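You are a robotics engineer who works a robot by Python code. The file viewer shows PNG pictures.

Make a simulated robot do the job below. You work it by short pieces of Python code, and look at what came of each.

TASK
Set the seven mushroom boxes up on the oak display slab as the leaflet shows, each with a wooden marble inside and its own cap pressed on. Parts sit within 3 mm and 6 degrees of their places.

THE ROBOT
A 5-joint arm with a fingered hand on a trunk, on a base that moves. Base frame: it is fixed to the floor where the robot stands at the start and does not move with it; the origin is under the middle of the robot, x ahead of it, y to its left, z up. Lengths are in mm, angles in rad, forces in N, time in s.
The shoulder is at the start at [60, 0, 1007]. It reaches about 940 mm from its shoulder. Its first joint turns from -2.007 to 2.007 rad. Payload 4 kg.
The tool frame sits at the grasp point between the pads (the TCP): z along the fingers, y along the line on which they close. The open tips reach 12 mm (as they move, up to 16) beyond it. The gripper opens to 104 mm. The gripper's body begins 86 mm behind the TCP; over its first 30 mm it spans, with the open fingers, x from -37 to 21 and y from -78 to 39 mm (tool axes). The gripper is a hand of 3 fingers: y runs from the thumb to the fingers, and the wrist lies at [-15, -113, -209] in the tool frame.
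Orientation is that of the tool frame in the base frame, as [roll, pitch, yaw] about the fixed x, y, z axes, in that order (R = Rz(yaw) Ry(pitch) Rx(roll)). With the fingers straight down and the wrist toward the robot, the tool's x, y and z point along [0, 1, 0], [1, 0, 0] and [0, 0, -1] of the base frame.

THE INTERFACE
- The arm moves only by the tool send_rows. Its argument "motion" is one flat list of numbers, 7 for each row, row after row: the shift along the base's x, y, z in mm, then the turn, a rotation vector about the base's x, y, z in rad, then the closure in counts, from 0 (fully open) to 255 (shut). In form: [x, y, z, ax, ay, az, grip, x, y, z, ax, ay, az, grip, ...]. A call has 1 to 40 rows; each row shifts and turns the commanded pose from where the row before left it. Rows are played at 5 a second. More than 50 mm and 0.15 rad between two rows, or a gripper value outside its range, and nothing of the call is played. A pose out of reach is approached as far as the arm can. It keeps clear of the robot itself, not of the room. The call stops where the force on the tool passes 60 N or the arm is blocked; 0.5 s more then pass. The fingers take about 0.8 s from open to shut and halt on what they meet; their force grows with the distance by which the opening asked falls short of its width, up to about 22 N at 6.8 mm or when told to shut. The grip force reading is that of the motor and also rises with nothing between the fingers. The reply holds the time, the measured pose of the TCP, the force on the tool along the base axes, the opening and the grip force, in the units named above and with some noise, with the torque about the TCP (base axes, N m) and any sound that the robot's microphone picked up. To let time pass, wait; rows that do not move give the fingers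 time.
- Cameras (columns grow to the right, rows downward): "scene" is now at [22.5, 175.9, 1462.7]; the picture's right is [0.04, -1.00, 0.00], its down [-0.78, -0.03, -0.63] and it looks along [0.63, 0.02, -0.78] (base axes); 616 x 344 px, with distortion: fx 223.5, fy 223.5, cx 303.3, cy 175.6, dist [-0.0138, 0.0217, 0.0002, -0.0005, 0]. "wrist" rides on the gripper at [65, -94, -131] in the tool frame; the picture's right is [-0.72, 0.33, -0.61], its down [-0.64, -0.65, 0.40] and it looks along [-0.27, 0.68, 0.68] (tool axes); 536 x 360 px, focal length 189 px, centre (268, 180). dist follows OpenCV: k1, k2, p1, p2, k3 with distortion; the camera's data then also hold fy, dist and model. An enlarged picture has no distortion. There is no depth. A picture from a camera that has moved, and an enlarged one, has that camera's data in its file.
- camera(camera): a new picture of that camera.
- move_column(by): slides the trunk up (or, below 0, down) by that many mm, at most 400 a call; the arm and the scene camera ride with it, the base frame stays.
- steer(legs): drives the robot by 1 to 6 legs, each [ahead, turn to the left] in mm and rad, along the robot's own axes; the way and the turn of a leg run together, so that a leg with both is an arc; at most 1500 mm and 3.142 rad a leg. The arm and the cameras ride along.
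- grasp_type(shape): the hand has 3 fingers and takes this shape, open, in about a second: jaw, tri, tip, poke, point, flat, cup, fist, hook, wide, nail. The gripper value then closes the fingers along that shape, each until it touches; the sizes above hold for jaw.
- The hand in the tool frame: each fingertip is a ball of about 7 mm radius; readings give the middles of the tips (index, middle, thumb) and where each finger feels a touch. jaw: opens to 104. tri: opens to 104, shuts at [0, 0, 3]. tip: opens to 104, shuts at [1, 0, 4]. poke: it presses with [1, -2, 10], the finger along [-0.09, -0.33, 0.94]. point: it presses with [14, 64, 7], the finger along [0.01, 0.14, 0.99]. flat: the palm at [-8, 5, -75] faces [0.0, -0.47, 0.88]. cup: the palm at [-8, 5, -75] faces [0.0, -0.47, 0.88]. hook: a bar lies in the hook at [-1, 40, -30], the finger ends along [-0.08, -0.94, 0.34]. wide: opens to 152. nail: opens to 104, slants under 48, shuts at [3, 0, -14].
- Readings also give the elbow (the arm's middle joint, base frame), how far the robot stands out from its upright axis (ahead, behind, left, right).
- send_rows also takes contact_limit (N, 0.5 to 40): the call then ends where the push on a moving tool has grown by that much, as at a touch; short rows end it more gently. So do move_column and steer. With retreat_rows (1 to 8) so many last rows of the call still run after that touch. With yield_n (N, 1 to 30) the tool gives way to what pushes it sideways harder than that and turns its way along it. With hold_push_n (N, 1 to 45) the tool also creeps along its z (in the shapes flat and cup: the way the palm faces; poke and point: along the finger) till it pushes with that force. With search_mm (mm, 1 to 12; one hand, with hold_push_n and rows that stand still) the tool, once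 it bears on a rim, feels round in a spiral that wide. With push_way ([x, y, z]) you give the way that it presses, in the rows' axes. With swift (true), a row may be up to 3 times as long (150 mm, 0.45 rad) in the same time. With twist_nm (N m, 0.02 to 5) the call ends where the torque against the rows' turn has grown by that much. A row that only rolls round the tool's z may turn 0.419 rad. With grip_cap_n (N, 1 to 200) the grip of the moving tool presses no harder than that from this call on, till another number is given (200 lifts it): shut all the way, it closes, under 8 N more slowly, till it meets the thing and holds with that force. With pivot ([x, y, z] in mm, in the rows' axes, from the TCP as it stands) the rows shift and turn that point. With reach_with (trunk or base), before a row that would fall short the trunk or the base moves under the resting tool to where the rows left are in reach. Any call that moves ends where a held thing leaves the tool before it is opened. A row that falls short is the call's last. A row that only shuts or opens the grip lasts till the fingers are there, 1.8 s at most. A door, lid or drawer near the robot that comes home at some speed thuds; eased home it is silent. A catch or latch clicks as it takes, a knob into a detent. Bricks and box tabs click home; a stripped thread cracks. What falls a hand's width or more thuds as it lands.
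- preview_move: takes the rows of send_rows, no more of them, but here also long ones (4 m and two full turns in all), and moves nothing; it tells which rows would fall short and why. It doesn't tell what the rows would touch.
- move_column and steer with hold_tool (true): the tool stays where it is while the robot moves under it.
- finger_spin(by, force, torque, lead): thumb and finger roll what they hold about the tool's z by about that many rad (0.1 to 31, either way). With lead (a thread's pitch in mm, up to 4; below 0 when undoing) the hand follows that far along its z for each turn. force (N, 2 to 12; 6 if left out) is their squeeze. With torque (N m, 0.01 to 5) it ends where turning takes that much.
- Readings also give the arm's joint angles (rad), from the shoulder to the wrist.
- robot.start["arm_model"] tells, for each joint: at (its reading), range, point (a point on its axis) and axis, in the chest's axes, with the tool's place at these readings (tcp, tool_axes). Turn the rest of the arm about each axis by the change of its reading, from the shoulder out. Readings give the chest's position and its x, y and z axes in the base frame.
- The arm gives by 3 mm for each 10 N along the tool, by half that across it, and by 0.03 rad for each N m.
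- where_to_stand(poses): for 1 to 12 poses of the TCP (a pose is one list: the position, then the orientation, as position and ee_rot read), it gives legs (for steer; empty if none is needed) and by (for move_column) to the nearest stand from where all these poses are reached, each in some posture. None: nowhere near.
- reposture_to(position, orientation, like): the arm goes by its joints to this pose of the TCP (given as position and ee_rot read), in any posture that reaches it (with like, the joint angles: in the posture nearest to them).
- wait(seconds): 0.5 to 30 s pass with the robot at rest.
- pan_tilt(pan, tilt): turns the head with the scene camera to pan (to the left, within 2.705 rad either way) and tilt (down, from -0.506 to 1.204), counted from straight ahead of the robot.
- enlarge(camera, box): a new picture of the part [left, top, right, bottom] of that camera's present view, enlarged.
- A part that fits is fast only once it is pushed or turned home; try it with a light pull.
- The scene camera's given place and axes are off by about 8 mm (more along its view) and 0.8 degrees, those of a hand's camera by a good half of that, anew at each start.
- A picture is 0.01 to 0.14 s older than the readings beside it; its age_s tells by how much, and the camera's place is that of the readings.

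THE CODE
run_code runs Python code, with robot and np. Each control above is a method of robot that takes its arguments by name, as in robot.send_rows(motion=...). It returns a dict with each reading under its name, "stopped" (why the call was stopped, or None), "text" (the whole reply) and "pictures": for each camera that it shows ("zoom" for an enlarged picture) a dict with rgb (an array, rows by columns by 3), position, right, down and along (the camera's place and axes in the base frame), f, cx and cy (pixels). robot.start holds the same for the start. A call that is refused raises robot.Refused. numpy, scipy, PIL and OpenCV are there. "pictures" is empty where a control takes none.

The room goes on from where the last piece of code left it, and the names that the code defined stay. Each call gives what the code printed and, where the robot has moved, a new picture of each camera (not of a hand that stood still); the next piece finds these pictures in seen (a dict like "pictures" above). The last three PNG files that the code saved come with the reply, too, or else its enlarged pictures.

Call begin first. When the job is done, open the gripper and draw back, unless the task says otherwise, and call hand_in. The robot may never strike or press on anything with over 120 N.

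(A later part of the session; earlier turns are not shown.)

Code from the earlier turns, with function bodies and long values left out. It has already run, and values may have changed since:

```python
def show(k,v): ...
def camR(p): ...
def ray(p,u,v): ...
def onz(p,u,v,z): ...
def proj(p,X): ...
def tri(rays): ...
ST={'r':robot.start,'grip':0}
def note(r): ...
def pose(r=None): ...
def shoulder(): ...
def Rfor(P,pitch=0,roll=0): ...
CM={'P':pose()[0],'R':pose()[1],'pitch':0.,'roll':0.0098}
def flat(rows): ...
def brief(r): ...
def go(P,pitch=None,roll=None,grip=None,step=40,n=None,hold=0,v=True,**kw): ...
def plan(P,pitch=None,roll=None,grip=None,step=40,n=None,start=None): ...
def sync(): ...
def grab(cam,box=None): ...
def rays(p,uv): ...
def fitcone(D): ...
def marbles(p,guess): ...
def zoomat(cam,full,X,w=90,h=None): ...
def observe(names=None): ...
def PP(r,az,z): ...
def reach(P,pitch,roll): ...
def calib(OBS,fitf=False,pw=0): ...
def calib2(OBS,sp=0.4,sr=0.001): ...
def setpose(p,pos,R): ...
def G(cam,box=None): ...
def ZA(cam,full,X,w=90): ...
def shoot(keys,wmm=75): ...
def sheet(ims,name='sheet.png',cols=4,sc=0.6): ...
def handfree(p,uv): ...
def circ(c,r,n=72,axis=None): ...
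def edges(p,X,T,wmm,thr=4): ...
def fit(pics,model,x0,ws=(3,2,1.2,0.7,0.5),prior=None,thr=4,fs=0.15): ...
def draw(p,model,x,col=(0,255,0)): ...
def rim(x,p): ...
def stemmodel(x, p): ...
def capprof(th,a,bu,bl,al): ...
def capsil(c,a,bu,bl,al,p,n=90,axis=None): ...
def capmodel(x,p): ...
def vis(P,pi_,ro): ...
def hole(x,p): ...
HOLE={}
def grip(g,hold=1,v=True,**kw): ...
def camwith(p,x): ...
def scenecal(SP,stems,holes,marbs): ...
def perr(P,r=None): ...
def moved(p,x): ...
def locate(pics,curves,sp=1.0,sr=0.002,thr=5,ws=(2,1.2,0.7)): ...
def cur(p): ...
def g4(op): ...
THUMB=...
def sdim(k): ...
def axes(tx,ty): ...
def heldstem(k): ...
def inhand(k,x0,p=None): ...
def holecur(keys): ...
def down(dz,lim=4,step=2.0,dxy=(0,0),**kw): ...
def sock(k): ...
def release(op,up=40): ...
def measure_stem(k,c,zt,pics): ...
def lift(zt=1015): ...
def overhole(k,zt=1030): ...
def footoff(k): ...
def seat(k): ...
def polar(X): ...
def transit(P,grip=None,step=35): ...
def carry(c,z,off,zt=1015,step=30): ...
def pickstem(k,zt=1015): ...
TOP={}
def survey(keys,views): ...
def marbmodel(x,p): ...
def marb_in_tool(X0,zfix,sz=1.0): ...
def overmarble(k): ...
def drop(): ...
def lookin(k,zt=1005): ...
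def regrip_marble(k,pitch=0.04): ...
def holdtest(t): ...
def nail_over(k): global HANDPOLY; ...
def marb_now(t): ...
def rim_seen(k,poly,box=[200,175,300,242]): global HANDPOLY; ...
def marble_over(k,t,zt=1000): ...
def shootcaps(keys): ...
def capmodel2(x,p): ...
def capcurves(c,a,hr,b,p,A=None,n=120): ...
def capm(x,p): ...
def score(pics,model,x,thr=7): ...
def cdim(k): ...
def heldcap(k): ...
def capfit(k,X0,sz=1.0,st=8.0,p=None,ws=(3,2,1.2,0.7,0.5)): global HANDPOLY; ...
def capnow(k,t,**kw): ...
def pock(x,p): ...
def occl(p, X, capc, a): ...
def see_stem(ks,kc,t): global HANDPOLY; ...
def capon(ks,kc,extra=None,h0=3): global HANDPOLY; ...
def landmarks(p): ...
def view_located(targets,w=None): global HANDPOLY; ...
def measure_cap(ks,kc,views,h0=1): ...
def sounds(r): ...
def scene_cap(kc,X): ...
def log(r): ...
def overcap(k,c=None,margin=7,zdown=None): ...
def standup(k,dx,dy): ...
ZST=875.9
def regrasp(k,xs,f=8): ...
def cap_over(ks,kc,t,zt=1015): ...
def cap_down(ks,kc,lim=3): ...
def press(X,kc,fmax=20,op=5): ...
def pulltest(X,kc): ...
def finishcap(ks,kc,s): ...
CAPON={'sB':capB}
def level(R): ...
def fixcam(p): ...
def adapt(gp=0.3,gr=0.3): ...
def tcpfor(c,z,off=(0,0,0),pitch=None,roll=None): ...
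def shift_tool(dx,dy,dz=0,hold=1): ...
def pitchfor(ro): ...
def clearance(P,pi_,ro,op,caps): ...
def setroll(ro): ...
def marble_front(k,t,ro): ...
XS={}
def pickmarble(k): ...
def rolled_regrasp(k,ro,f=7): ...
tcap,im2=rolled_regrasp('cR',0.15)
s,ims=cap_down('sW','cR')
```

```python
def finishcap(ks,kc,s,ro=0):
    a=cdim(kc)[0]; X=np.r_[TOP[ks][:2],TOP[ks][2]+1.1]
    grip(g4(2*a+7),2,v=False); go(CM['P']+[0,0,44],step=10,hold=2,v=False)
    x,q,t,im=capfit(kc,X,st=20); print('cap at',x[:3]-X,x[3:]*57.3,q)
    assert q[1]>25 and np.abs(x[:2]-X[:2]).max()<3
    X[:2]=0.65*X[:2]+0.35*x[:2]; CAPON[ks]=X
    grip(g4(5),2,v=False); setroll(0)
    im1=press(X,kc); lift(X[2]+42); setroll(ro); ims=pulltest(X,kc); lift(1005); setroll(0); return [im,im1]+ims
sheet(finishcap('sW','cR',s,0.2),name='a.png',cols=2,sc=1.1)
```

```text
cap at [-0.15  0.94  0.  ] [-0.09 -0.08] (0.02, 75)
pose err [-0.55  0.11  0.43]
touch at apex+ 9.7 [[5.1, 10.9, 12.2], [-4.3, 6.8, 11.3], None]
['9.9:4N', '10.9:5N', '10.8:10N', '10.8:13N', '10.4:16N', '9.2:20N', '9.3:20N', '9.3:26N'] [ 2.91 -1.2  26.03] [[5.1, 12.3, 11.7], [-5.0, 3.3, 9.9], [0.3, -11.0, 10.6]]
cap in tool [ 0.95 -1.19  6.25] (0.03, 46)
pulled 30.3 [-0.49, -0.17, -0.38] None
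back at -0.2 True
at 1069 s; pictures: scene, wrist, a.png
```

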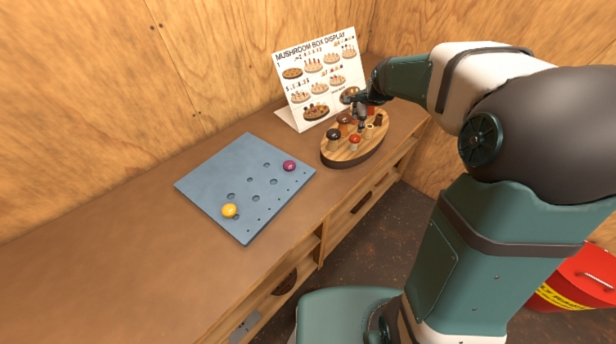

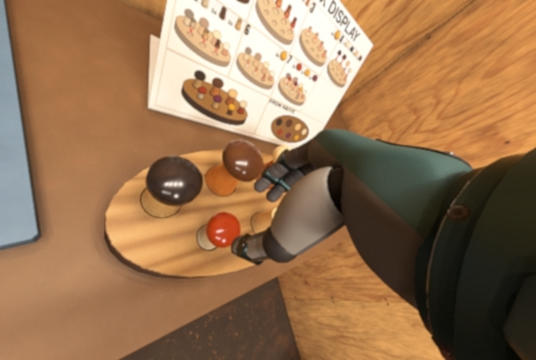

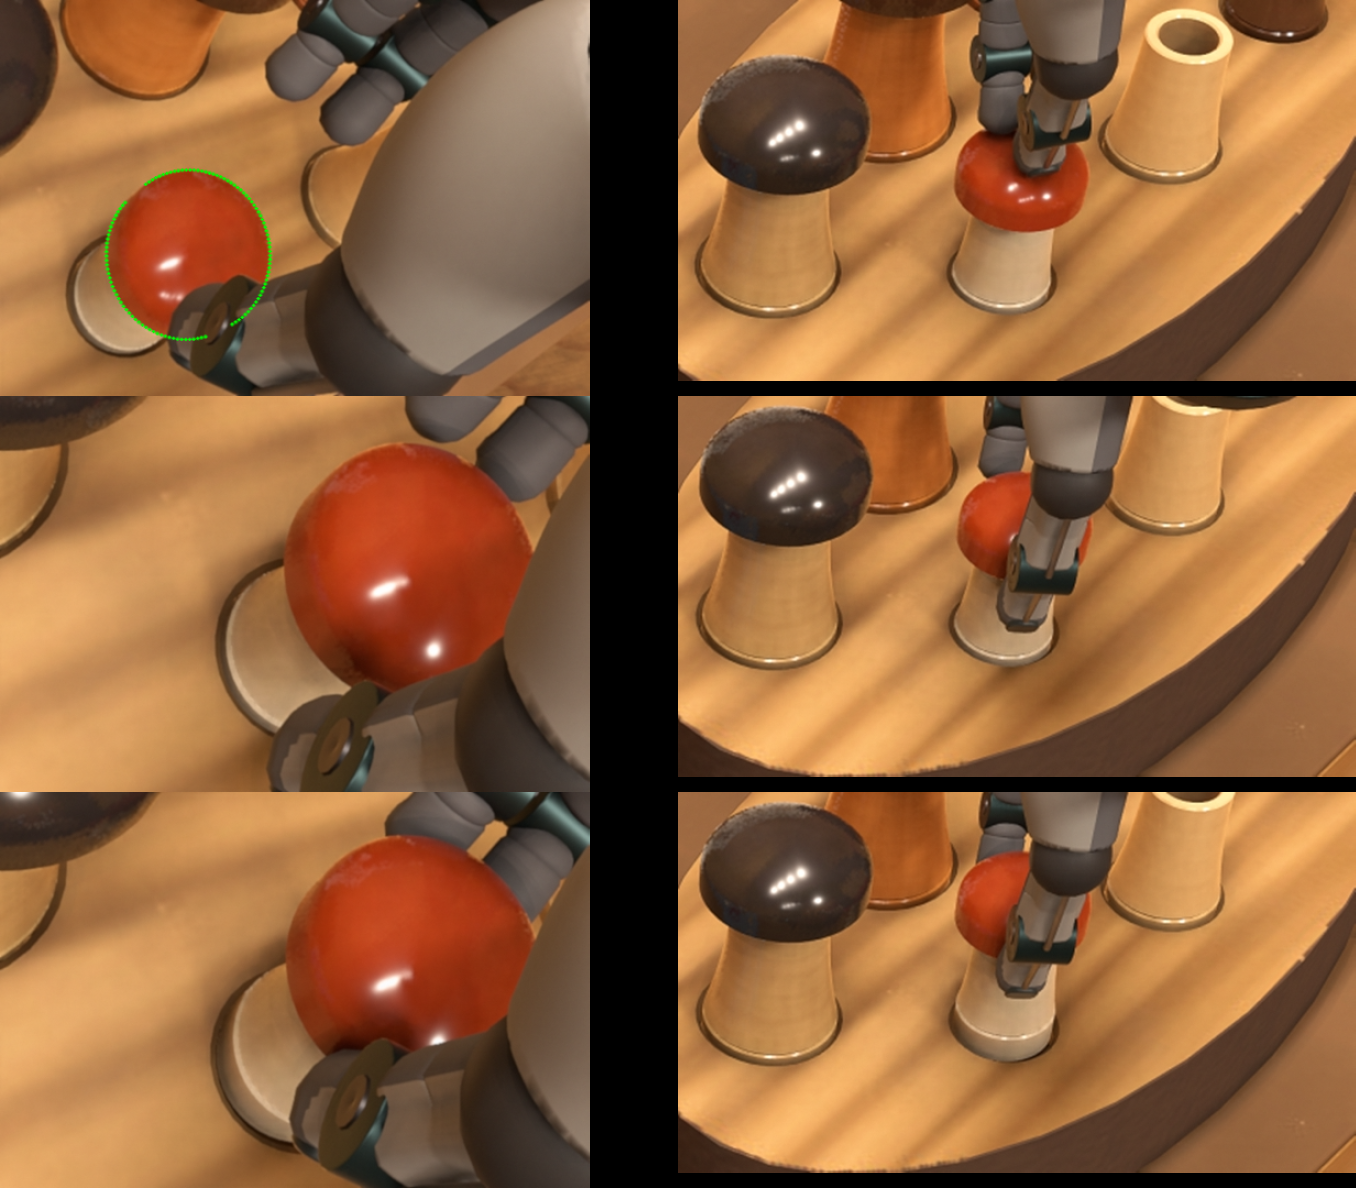

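```python
XS['cP'],ims=standup('cP',24,3)
tcap,im2=regrasp('cP',XS['cP'],7)
ims=cap_over('sT','cP',tcap); sheet(im2[1:]+ims,name='b.png',cols=2,sc=1.1)
```

```text
cap in tool [ 0.53 -0.39 40.6 ] (0.02, 73) [-0.06 -0.62 -0.01]
cap in tool [-0.21 -0.14 14.9 ] (0.03, 49) [-0.26 -0.31  0.  ]
touch [538.0, 249.9, 879.4] True [None, None, [3.2, -38.4, 12.2]]
down [ 0.44 -1.19 10.01] (0.02, 39)
255 open 40.1 gf 5.0 [[8.2, 27.5, 3.3], [-8.5, 27.0, 4.1], [0.3, -29.5, 3.7]] None [0.2, 0.4, 0.1]
[[7.6, 21.6, 4.2], [-6.3, 22.3, 3.7], [-0.6, -23.6, 5.0]]
closed [ 0.57 -0.3  10.13] (0.02, 46)
lifted [ 0.51 -0.69 10.13] (0.04, 31) 39.0 [538.9, 248.1, 889.9] None
stood at [530.9, 273.4, 885.3] plug 5.9 39.3 True
125.78365384615385 open 52.6 gf 0.0 [[9.2, 33.6, 3.5], [-8.1, 32.6, 3.9], [0.2, -34.8, 2.7]] None [-1.0, -0.3, -0.4]
standing [525.5  273.09 879.63] [13.03 -0.17] (0.06, 23)
standing cap in tool [ 1.76 -6.1   8.91] (0.06, 23)
touch [531.3, 271.9, 881.0] [[12.9, 35.1, 12.9], None, None]
255 open 38.1 gf 7.1 [[9.6, 26.5, 4.3], [-8.1, 26.1, 4.3], [-0.2, -28.4, 3.0]] None [-0.5, -0.5, -0.1]
[531.5, 272.9, 881.2] [[6.8, 21.1, 3.9], [-6.4, 21.3, 2.9], [-0.1, -22.0, 2.2]]
closed [ 2.16 -5.14  5.45] (0.01, 25) [-2.62 -0.04]
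[ 1.85 -2.97  5.45] (0.08, 24) [ -0.05 -10.18] 38.7 7.2 None [[7.3, 21.1, 2.9], [-6.8, 21.2, 3.4], [-0.1, -21.6, 1.9]]
[ 2.09 -5.15  5.46] (0.06, 24) [-1.74  0.21] 38.7 6.9 None [[7.1, 21.5, 2.9], [-6.5, 21.0, 3.1], [-0.6, -22.8, 2.2]]
[ 2.25 -5.01  5.46] (0.05, 25) [-0.78  0.06] 38.7 7.0 None [[6.8, 21.1, 3.7], [-6.2, 21.0, 3.2], [0.8, -22.3, 1.7]]
[ 2.15 -4.95  5.45] (0.06, 25) [-1.38 -0.27] 38.7 7.2 None [[7.0, 21.4, 3.2], [-5.5, 21.0, 2.8], [-0.3, -22.1, 1.0]]
h 37.0 tilt [-0.56  0.5 ] t [ 0.99 -0.13  5.45] (0.02, 24) rim-TOP [-1.36  1.15] (0.14, 54) rim-base [ 0.16 -0.29] (survey [ 0.31 -0.38] ) (0.04, 75) 38.4
h 11.3 off [-0.18 -0.92] base [-0.23  0.25] (0.02, 68) (0.03, 43) 38.4
h 10.4 off [ 0.87 -0.01] base [0.06 0.84] (0.03, 59) (0.02, 41) 38.6
h 10.2 off [-0.04  0.08] base [0.12 0.53] (0.03, 66) (0.03, 43) 38.6
at 1102 s; pictures: scene, wrist, b.png
```

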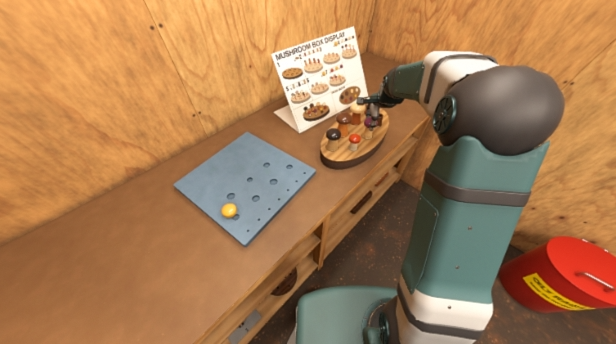

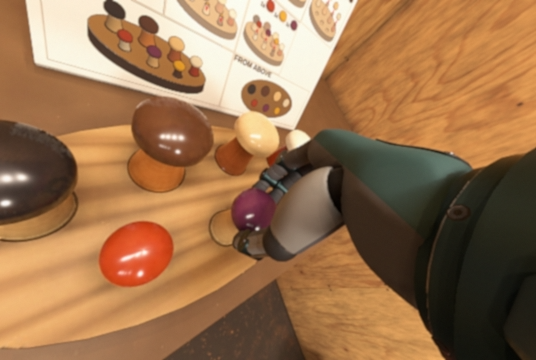

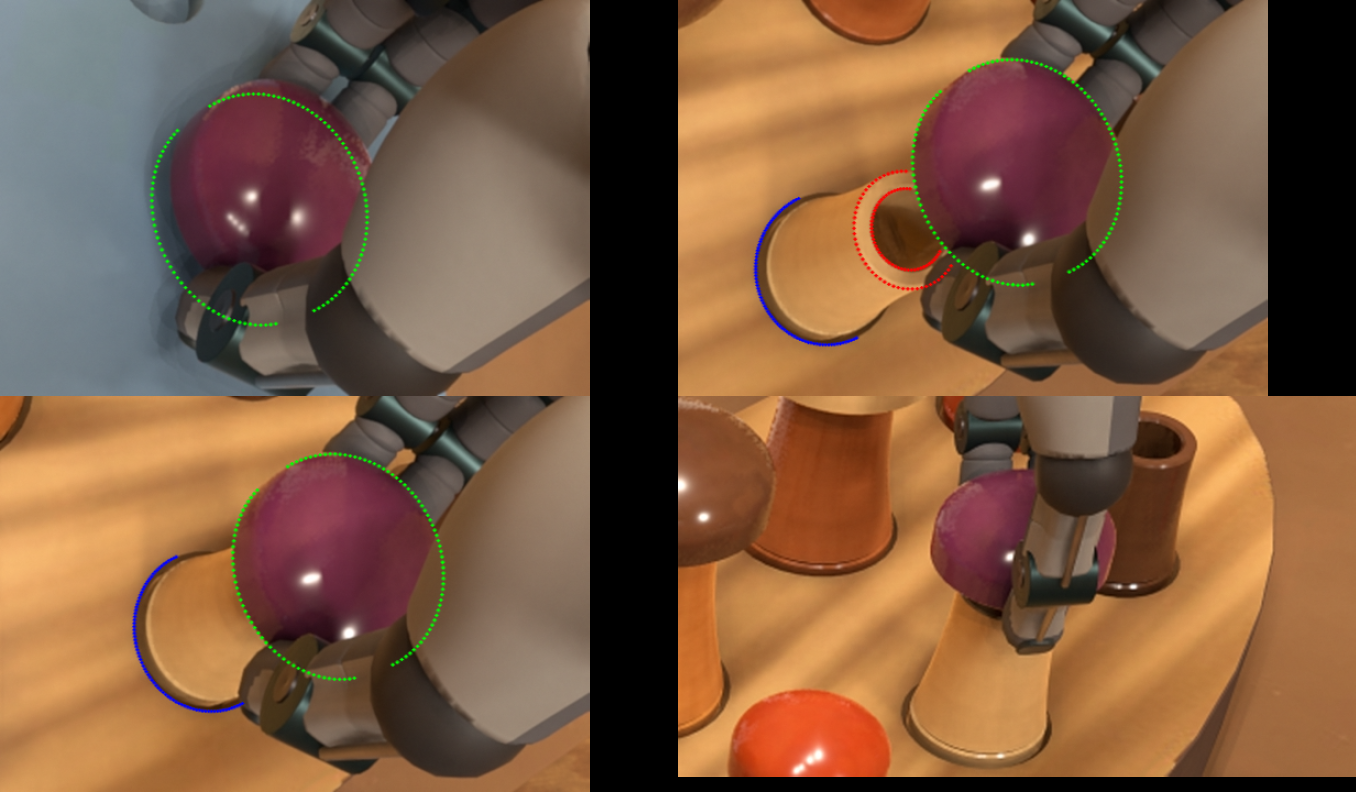

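```python
s,ims=cap_down('sT','cP'); sheet(ims,name='a.png',cols=2,sc=1.3)
```

```text
True ["stopped in row 12: the force on the tool changed by as much as was asked; the commanded pose now lies on the row's line, as far along as the tool got"]
h 0.8 t [0.94 0.38 5.45] (0.02, 37) tilt [-0.14 -0.38] F [-0.5, 0.2, 0.7] 37.6 [[8.6, 20.7, 2.9], [-6.1, 19.7, 3.0], [-0.3, -21.1, 2.0]]
at 1106 s; pictures: scene, wrist, a.png
```

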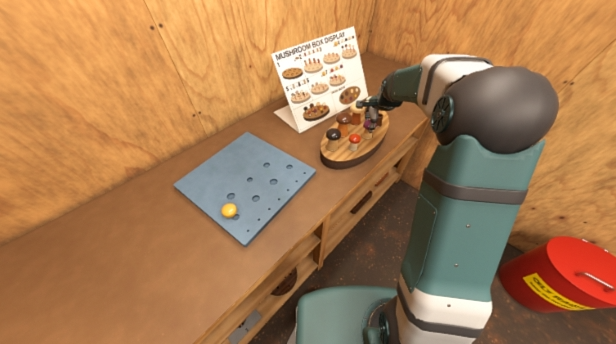

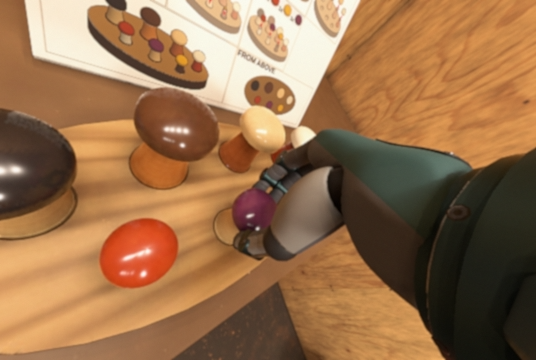

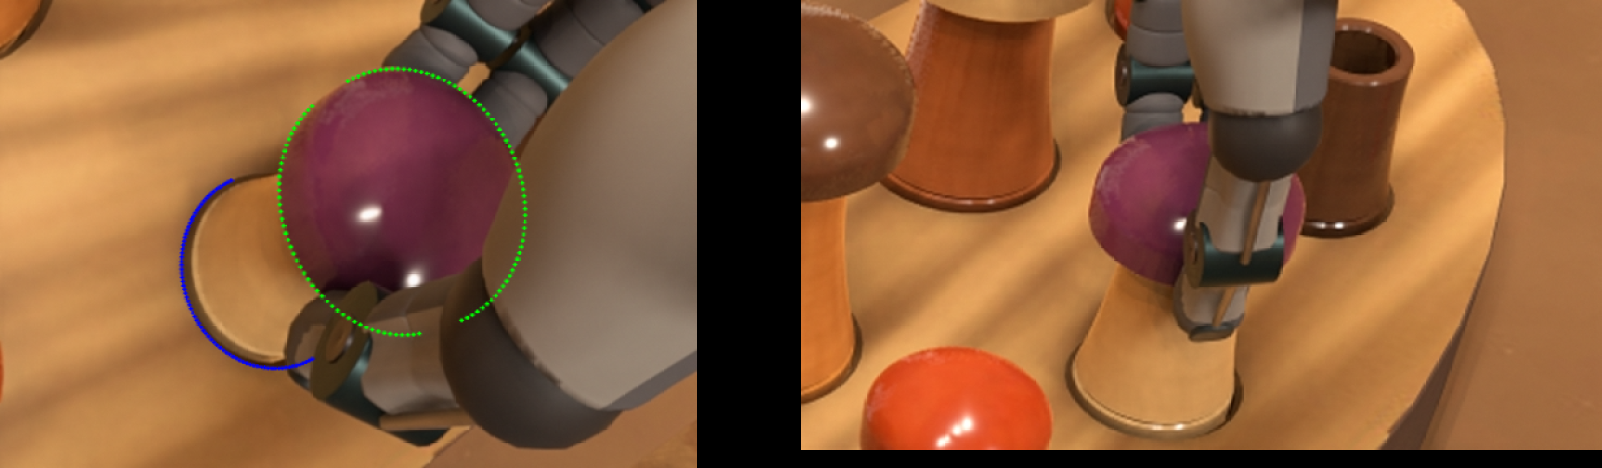

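```python
sheet(finishcap('sT','cP',s,0),name='b.png',cols=2,sc=1.1)
```

```text
cap at [ 0.16  0.81 -0.01] [0.05 0.52] (0.03, 78)
pose err [-1.76 -0.38 -1.35]
touch at apex+ 10.3 None
['9.7:6N', '9.3:7N', '8.8:11N', '8.6:14N', '8.6:16N', '8.4:19N', '9.0:25N'] [ 1.15  0.36 24.61] [[5.1, 11.2, 11.8], [-4.3, 7.6, 10.2], None]
cap in tool [ 0.64 -1.55  4.7 ] (0.03, 36)
pulled 37.3 [0.41, -0.21, -0.2] None
back at -2.5 False
at 1142 s; pictures: scene, wrist, b.png
```

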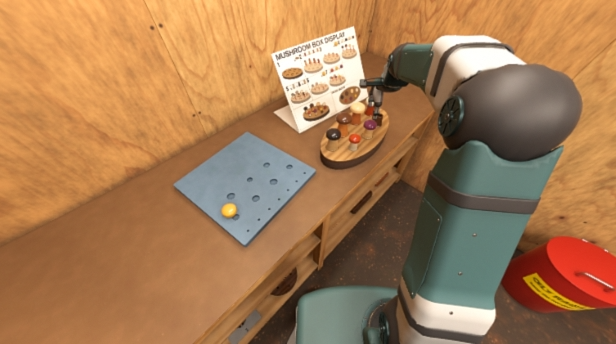

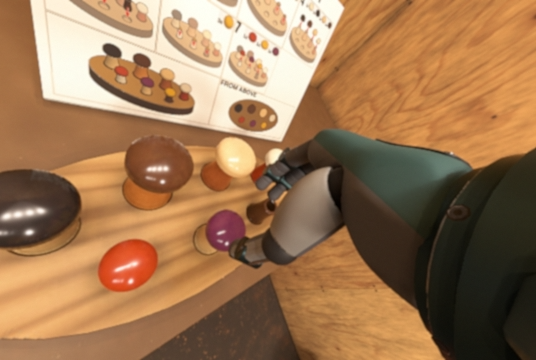

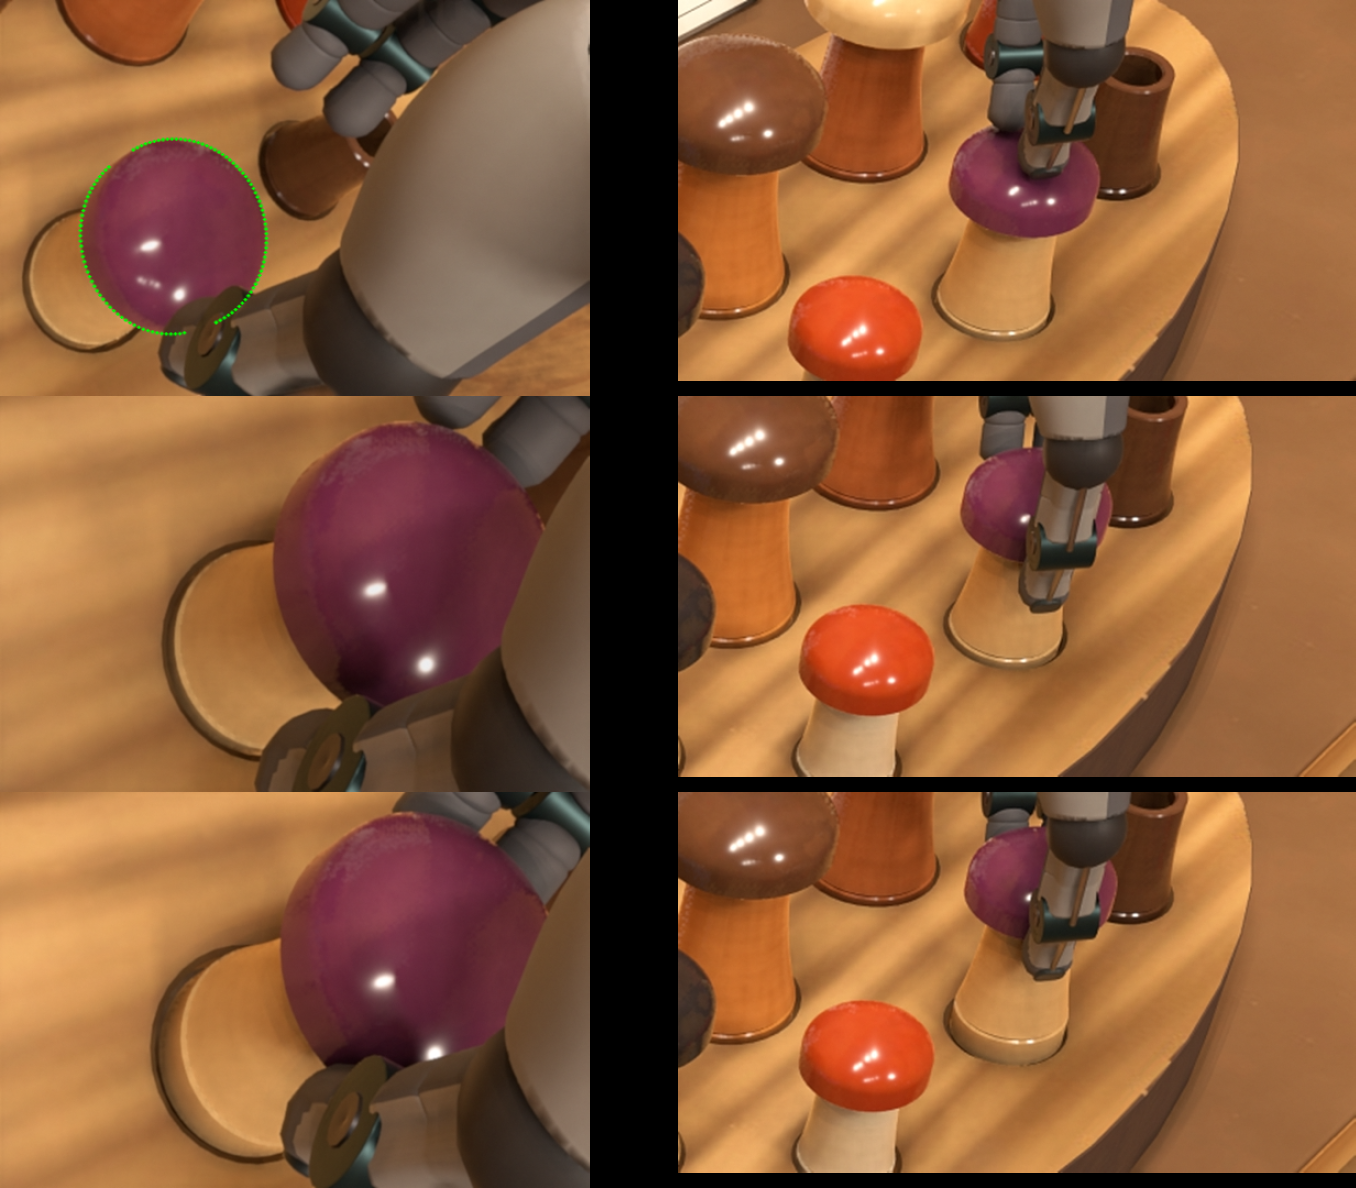

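```python
transit(tcpfor(XS['cY'],1005,(0,-1,0))); go(np.r_[CM['P'][:2],935],step=25,v=False)
tcap,im2=rolled_regrasp('cY',0.24); sheet(im2,name='a.png',cols=2,sc=1.1)
```

```text
above [-0.13 -1.6  31.71] (0.03, 69)
standing cap in tool [0.33 0.15 9.68] (0.03, 43)
standing cap in tool [ 0.5  -0.74 10.19] (0.03, 50)
touch [355.1, 416.4, 881.9] [None, [-13.4, 30.8, 12.0], None]
255 open 37.0 gf 5.4 [[9.6, 24.1, 4.2], [-9.0, 24.2, 4.0], [0.2, -28.6, 3.2]] None [0.1, -0.1, -0.7]
[354.0, 414.8, 883.0] [[7.3, 18.5, 2.6], [-7.0, 18.9, 3.1], [-0.4, -22.1, 2.3]]
closed [-0.25 -0.29  7.5 ] (0.01, 45) [ 1.03 -0.75]
[-0.14 -0.65  7.5 ] (0.02, 40) [ 1.45 -0.74] 35.4 6.5 None [[5.9, 18.6, 3.3], [-7.2, 18.7, 3.7], [1.1, -22.3, 1.7]]
[-0.12 -0.63  7.5 ] (0.02, 39) [ 1.56 -0.69] 35.4 6.9 None [[6.2, 18.3, 3.2], [-7.3, 18.2, 4.0], [1.2, -22.6, 1.6]]
[-0.13 -0.69  7.5 ] (0.02, 42) [ 1.55 -0.55] 35.4 7.2 None [[6.2, 19.4, 3.1], [-7.0, 18.5, 3.8], [1.2, -22.6, 2.0]]
[-0.09 -0.66  7.5 ] (0.02, 45) [ 1.84 -0.46] 35.4 6.8 None [[5.9, 19.1, 3.5], [-6.4, 19.1, 4.4], [0.3, -22.0, 2.7]]
at 1161 s; pictures: scene, wrist, a.png
```

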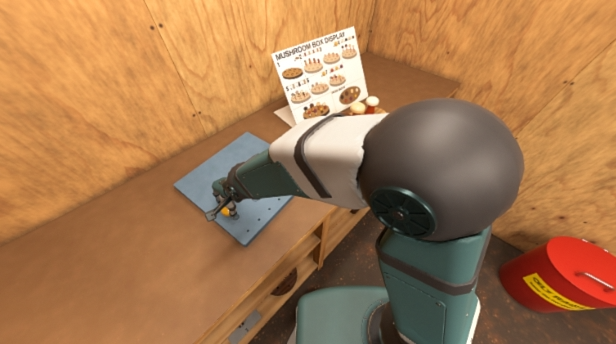

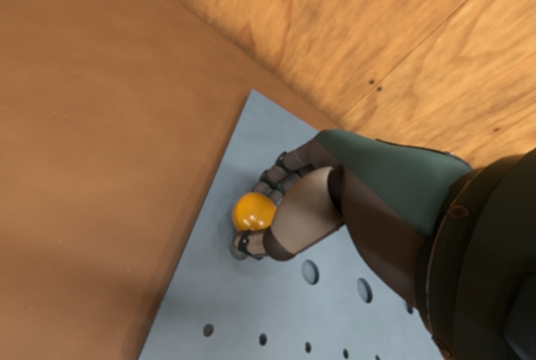

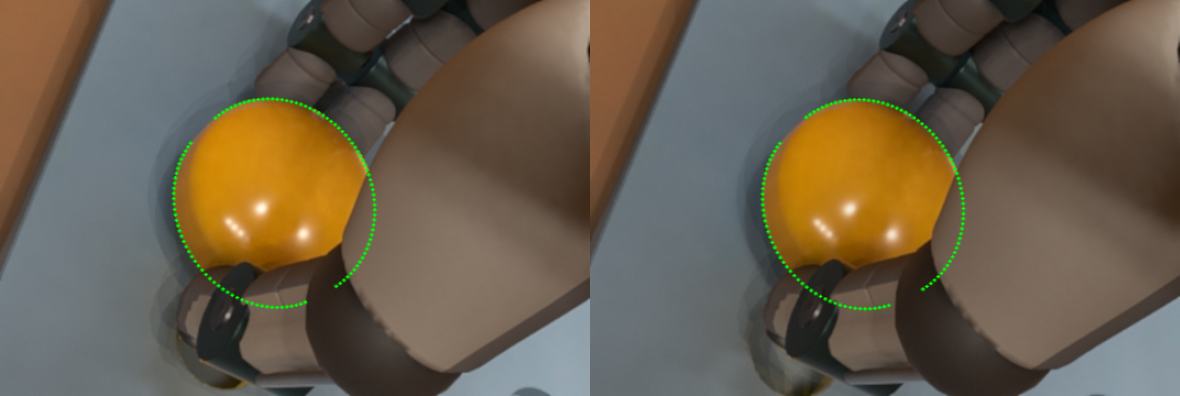

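```python
r=down(11,lim=2.0,step=1.2,v=False); print(r['position'],r['stopped'] is not None)
grip(g4(50),2)
T,Rt=G('wrist')['tool']; X=np.r_[(T+Rt@tcap)[:2],ZST]
x,q,t,im=capfit('cY',X,st=100); print(t,q); e=t[:2]-[0,-1]
if np.abs(e).max()>0.9 and q[1]>25 and np.abs(e).max()<3: shift_tool(*(0.6*e),hold=2)
r=down(7,lim=2.5,step=1.0,v=False); print('touch',r['position'],r.get('touch'))
r=grip(255,4,grip_cap_n=7); print(r['position'],r.get('touch'))
x,q,t,im=capfit('cY',X); print('closed',t,q,x[3:]*57.3); ims=[im]
for dz in (4,-1.5,1.5,3):
    r=go(CM['P']+[0,0,dz],step=2,hold=4,v=False); x,q,tcap,im=capnow('cY',t); print(tcap,q,x[3:]*57.3,r['opening'],r['grip_force'],r['stopped'],r.get('touch'))
sheet(ims+[im],name='b.png',cols=2,sc=1.1)
```

```text
[355.9, 414.8, 882.3] True
132.40384615384613 open 49.1 gf 0.1 [[9.1, 32.2, 4.3], [-8.2, 32.2, 3.8], [0.1, -34.1, 2.7]] None [0.0, 0.1, -0.1]
[ 0.44 -1.34  6.76] (0.05, 45)
touch [356.4, 414.6, 882.0] [None, [-13.2, 31.0, 11.7], None]
255 open 34.2 gf 7.2 [[9.5, 25.1, 4.0], [-9.3, 23.6, 3.6], [-0.4, -25.8, 2.3]] None [0.3, 0.3, 1.6]
[356.4, 414.6, 881.9] [[7.0, 20.3, 3.3], [-8.8, 20.0, 5.0], [1.5, -20.5, 2.9]]
closed [0.58 0.27 6.  ] (0.02, 43) [ 0.66 -0.27]
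[0.47 0.23 6.  ] (0.02, 43) [0.67 0.22] 34.2 6.8 None [[6.3, 20.0, 2.8], [-6.8, 18.7, 3.8], [0.1, -20.6, 2.4]]
[0.48 0.19 6.  ] (0.01, 43) [0.56 0.44] 34.2 7.4 None [[7.0, 19.7, 3.2], [-6.5, 19.0, 4.4], [0.3, -21.4, 2.5]]
[0.48 0.18 6.  ] (0.01, 44) [0.6  0.42] 34.2 6.6 None [[6.9, 20.4, 2.9], [-7.4, 18.5, 4.0], [-0.1, -21.0, 2.7]]
[0.49 0.16 6.  ] (0.01, 43) [0.62 0.54] 34.2 7.1 None [[7.1, 20.4, 2.0], [-7.1, 18.4, 4.0], [0.2, -21.0, 3.5]]
at 1172 s; pictures: scene, wrist, b.png
```

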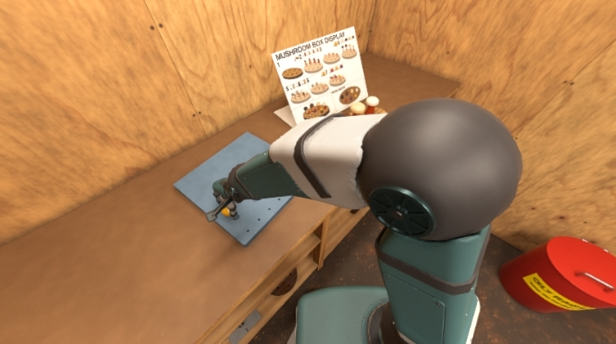

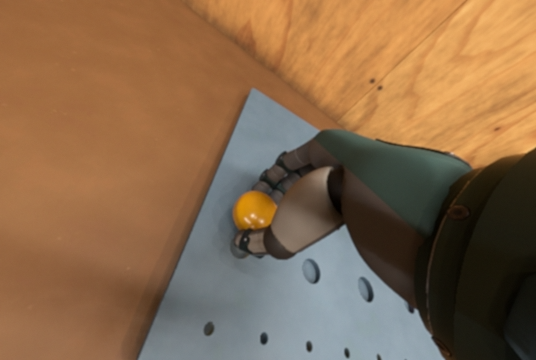

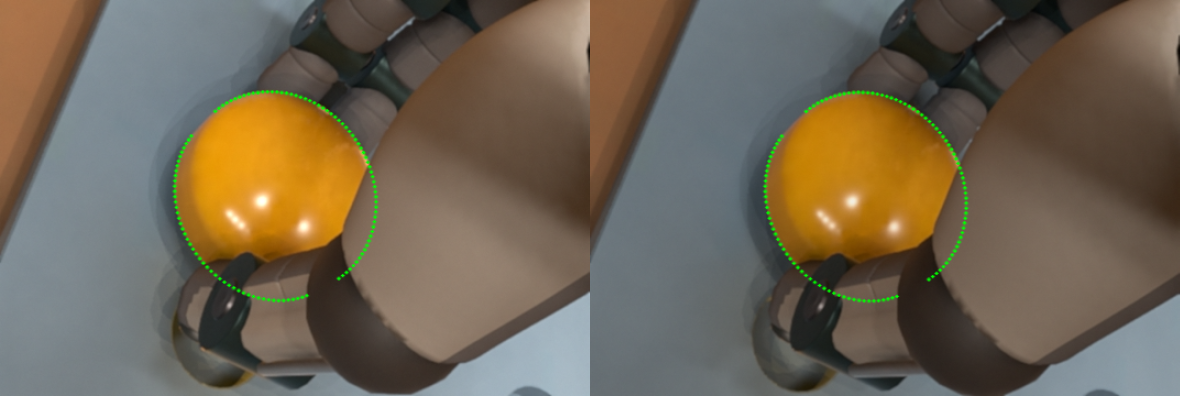

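```python
ims=cap_over('sD','cY',tcap); sheet(ims,name='a.png',cols=3,sc=0.95)
```

```text
h 39.3 tilt [-0.11 -0.55] t [0.41 0.12 6.  ] (0.04, 41) rim-TOP [ 0.05 -0.05] (0.06, 31) rim-base [ 0.19 -0.49] (survey [ 0.17 -0.39] ) (0.01, 65) 34.7
h 10.6 off [ 0.05 -0.22] base [-0.06  0.97] (0.02, 52) (0.03, 39) 32.9
at 1183 s; pictures: scene, wrist, a.png
```

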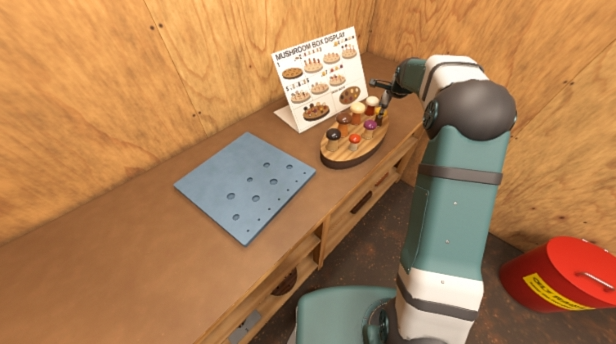

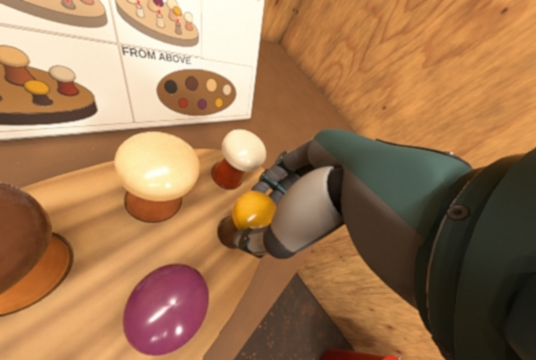

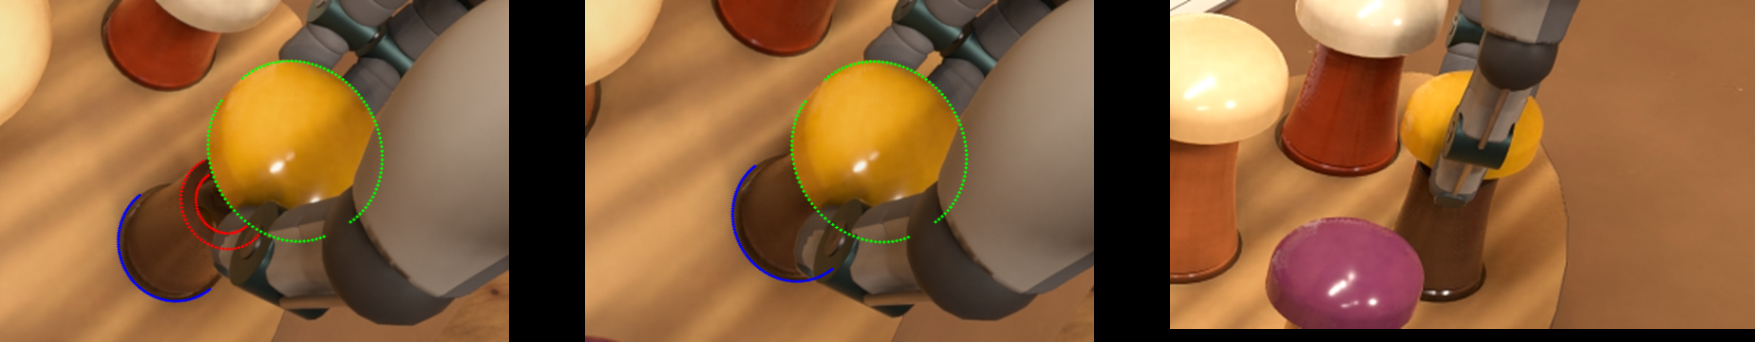

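```python
s,ims=cap_down('sD','cY')
print(s)
sheet(ims,name='a.png',cols=2,sc=1.1)
```

```text
True ["stopped in row 11: the force on the tool changed by as much as was asked; the commanded pose now lies on the row's line, as far along as the tool got"]
h 1.0 t [ 0.69 -0.04  5.99] (0.02, 43) tilt [-0.46 -0.93] F [-0.6, 0.6, 0.8] 32.9 [[6.6, 19.7, 3.7], [-6.9, 19.7, 4.3], [0.7, -21.9, 2.8]]
{'cap': array([745.09, -84.82, 936.72]), 'tilt': array([-0.46, -0.93]), 't': array([ 0.69, -0.04,  5.99]), 'q': (0.02, 43), 'rim': None, 'qr': (0, 0), 'base': array([744.03, -84.39]), 'qb': (0.02, 47), 'im': array([[[251, 224, 159],
        [251, 224, 159],
        [252, 225, 160],
        ...,
        [167, 142, 115],
        [169, 143, 117],
        [169, 142, 115]],

       [[251, 224, 159],
        [250, 224, 158],
        [251, 224, 159],
        ...,
        [170, 143, 117],
        [170, 143, 117],
        [171, 144, 117]],

       [[250, 224, 158],
        [251, 224, 159],
        [250, 223, 158],
        ...,
        [168, 142, 116],
        [169, 143, 117],
        [171, 145, 118]],

       ...,

       [[117,  49,  60],
        [118,  49,  61],
        [116,  48,  59],
        ...,
        [164, 110,  62],
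        [165, 110,  62],
        [164, 109,  61]],

       [[118,  50,  62],
        [118,  49,  62],
        [119,  51,  63],
        ...,
        [163, 109,  61],
        [164, 109,  61],
        [165, 110,  62]],

       [[118,  48,  62],
        [118,  50,  63],
        [120,  52,  65],
        ...,
        [163, 108,  60],
        [164, 109,  61],
        [164, 109,  60]]], shape=(360, 536, 3), dtype=uint8), 'h': np.float64(1.0429213609355656)}
at 1187 s; pictures: scene, wrist, a.png
```

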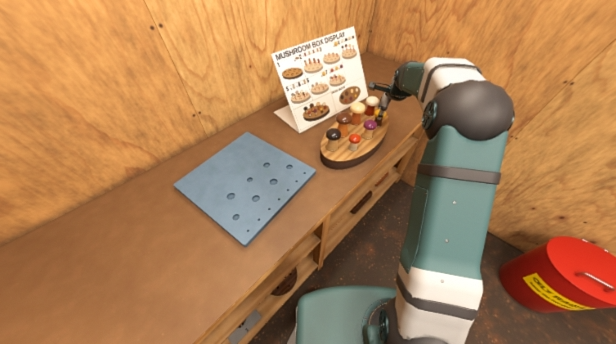

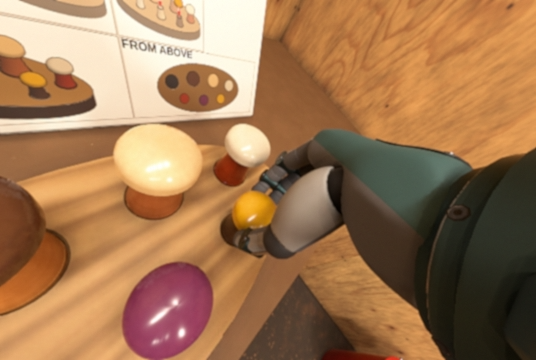

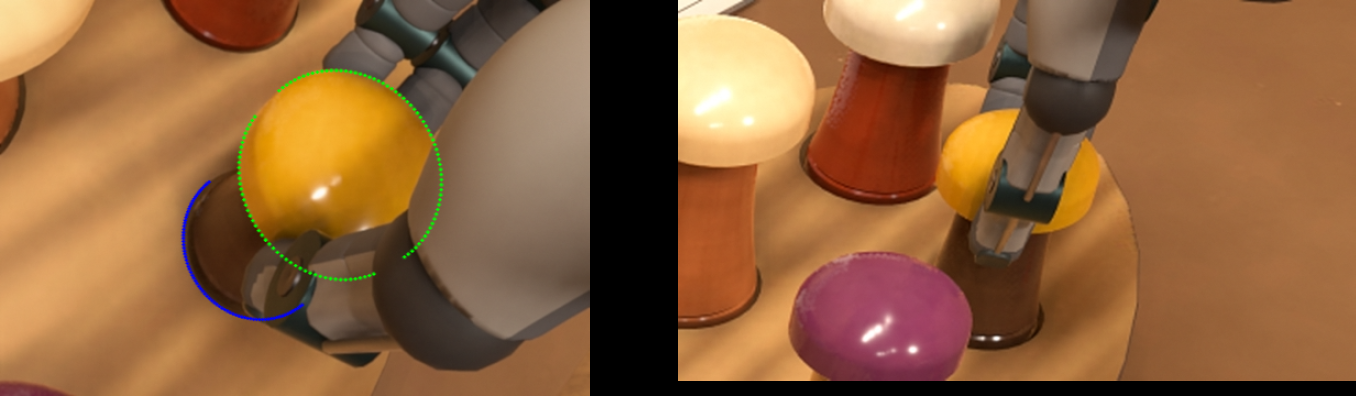

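```python
sheet(finishcap('sD','cY',s,0.28),name='b.png',cols=2,sc=1.1)
```

```text
cap at [-0.01  0.62  0.01] [-3.29 -0.12] (0.04, 71)
pose err [0.8  0.49 0.71]
touch at apex+ 12.0 [None, [-3.8, 6.0, 11.7], None]
['9.7:4N', '8.5:5N', '9.1:7N', '9.9:11N', '7.3:13N', '7.6:16N', '7.8:20N', '7.4:25N'] [ 2.25 -0.56 24.64] [[5.5, 9.7, 9.7], [-5.1, 4.4, 9.0], [0.6, -12.1, 10.9]]
cap in tool [ 0.11 -1.35  4.3 ] (0.05, 34)
pulled 35.0 [0.24, 0.1, -0.3] None
back at -1.5 True
at 1226 s; pictures: scene, wrist, b.png
```

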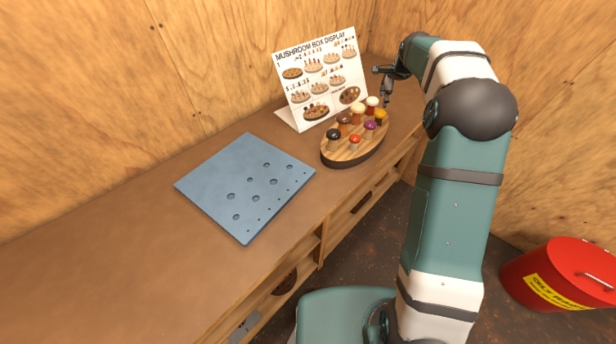

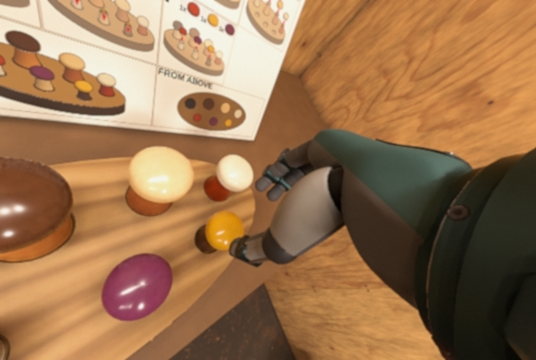

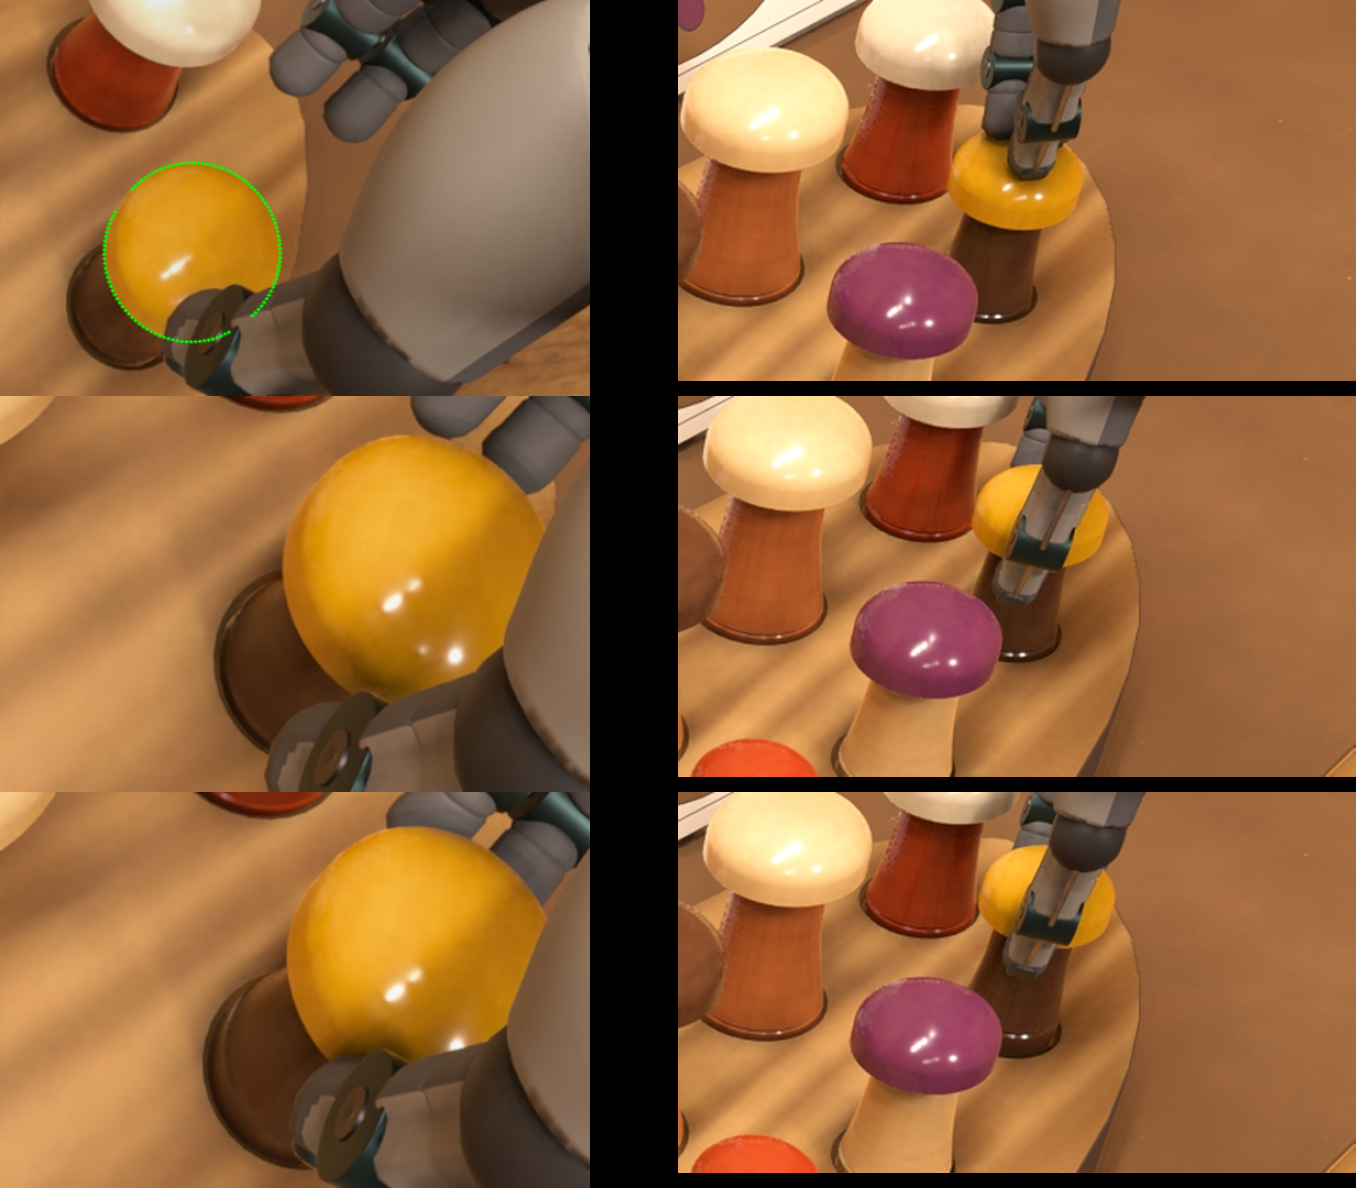

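```python
lift(1015)
grip(0,2)
transit(PP(560,-0.3,1020))
a=G('scene',[305,90,405,180])
b=G('scene',[315,110,365,160])
c=G('scene',[345,90,395,140])
import inspect
print(type(a))
sheet([a,b,c],name='c.png',cols=2,sc=1.3)
print(TOP); print(HOLE); print(CAPON)
```

```text
0 open 102.6 gf 0.0 [[7.6, 57.3, 3.4], [-8.8, 58.1, 4.0], [0.1, -60.0, 1.9]] None [0.0, -0.4, -0.1]
<class 'dict'>
Traceback (most recent call last):
  File "code115", line 9, in <module>
    sheet([a,b,c],name='c.png',cols=2,sc=1.3)
    ~~~~~^^^^^^^^^^^^^^^^^^^^^^^^^^^^^^^^^^^^
  File "code14", line 36, in sheet
    ims=[cv2.resize(i,None,fx=sc,fy=sc,interpolation=cv2.INTER_AREA) if sc!=1 else i for i in ims]
         ~~~~~~~~~~^^^^^^^^^^^^^^^^^^^^^^^^^^^^^^^^^^^^^^^^^^^^^^^^^
cv2.error: OpenCV(4.12.0) :-1: error: (-5:Bad argument) in function 'resize'
> Overload resolution failed:
>  - src is not a numpy array, neither a scalar
>  - Expected Ptr<cv::UMat> for argument 'src'
at 1229 s; pictures: scene, wrist, 2110_zoom.png, 2111_zoom.png, 2112_zoom.png
```

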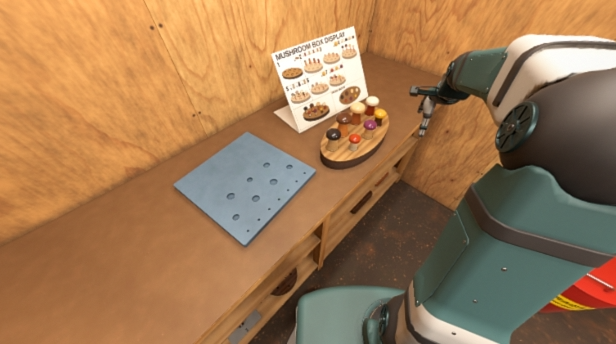

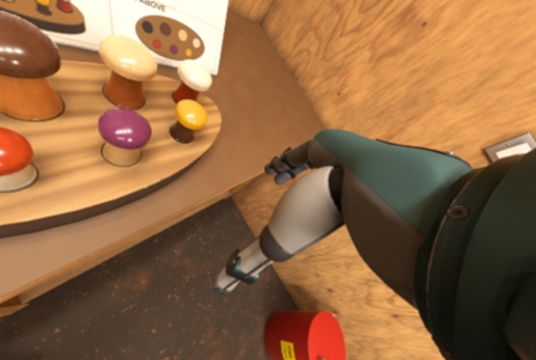

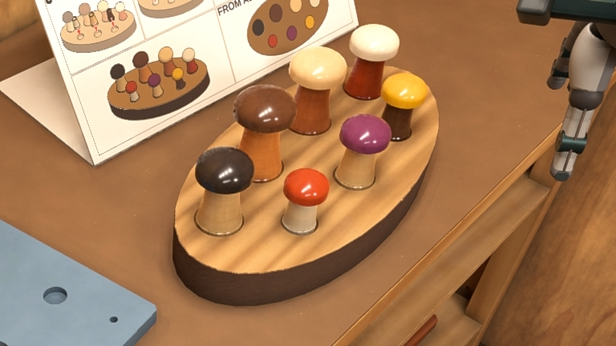

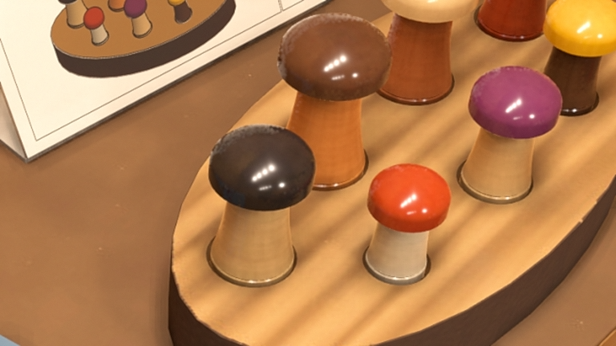

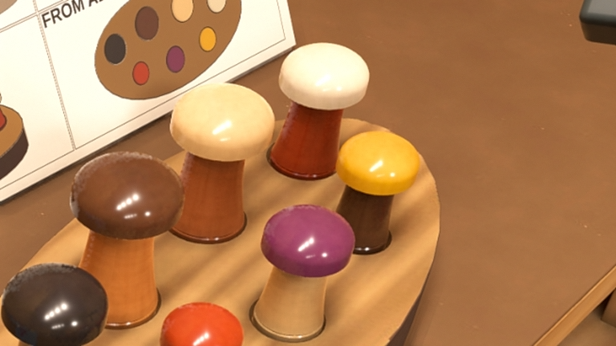

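```python
print({k:np.round(v,1) for k,v in TOP.items()})
print({k:np.round(v,1) for k,v in HOLE.items()})
a=G('scene',[295,80,370,125])
b=G('wrist',[80,20,240,180])
c=G('wrist',[0,10,160,200])
sheet([a['rgb'],b['rgb'],c['rgb']],name='c.png',cols=2,sc=1.3)
```

```text
{'sB': array([609.8,  99.8, 948.6]), 'sO': array([687. ,  57.9, 956.4]), 'sC': array([760.2,   1. , 951.4]), 'sR': array([816.2, -65.2, 943.9]), 'sW': array([607.4,  25. , 931.8]), 'sT': array([672.7, -34.6, 940. ]), 'sD': array([744.8, -85.1, 935.7])}
{'hB': array([610.9,  99.7, 894.4,  21.9]), 'hO': array([687.9,  58.3, 895.2,  25.2]), 'hC': array([759.6,   0.8, 894.1,  23.6]), 'hR': array([816.6, -65.5, 893.6,  20.4]), 'hW': array([607.7,  25.5, 893.5,  16.6]), 'hT': array([672.4, -34.3, 893.8,  19.3]), 'hD': array([744.6, -84.7, 893.6,  17.5])}
at 1229 s; pictures: c.png
```

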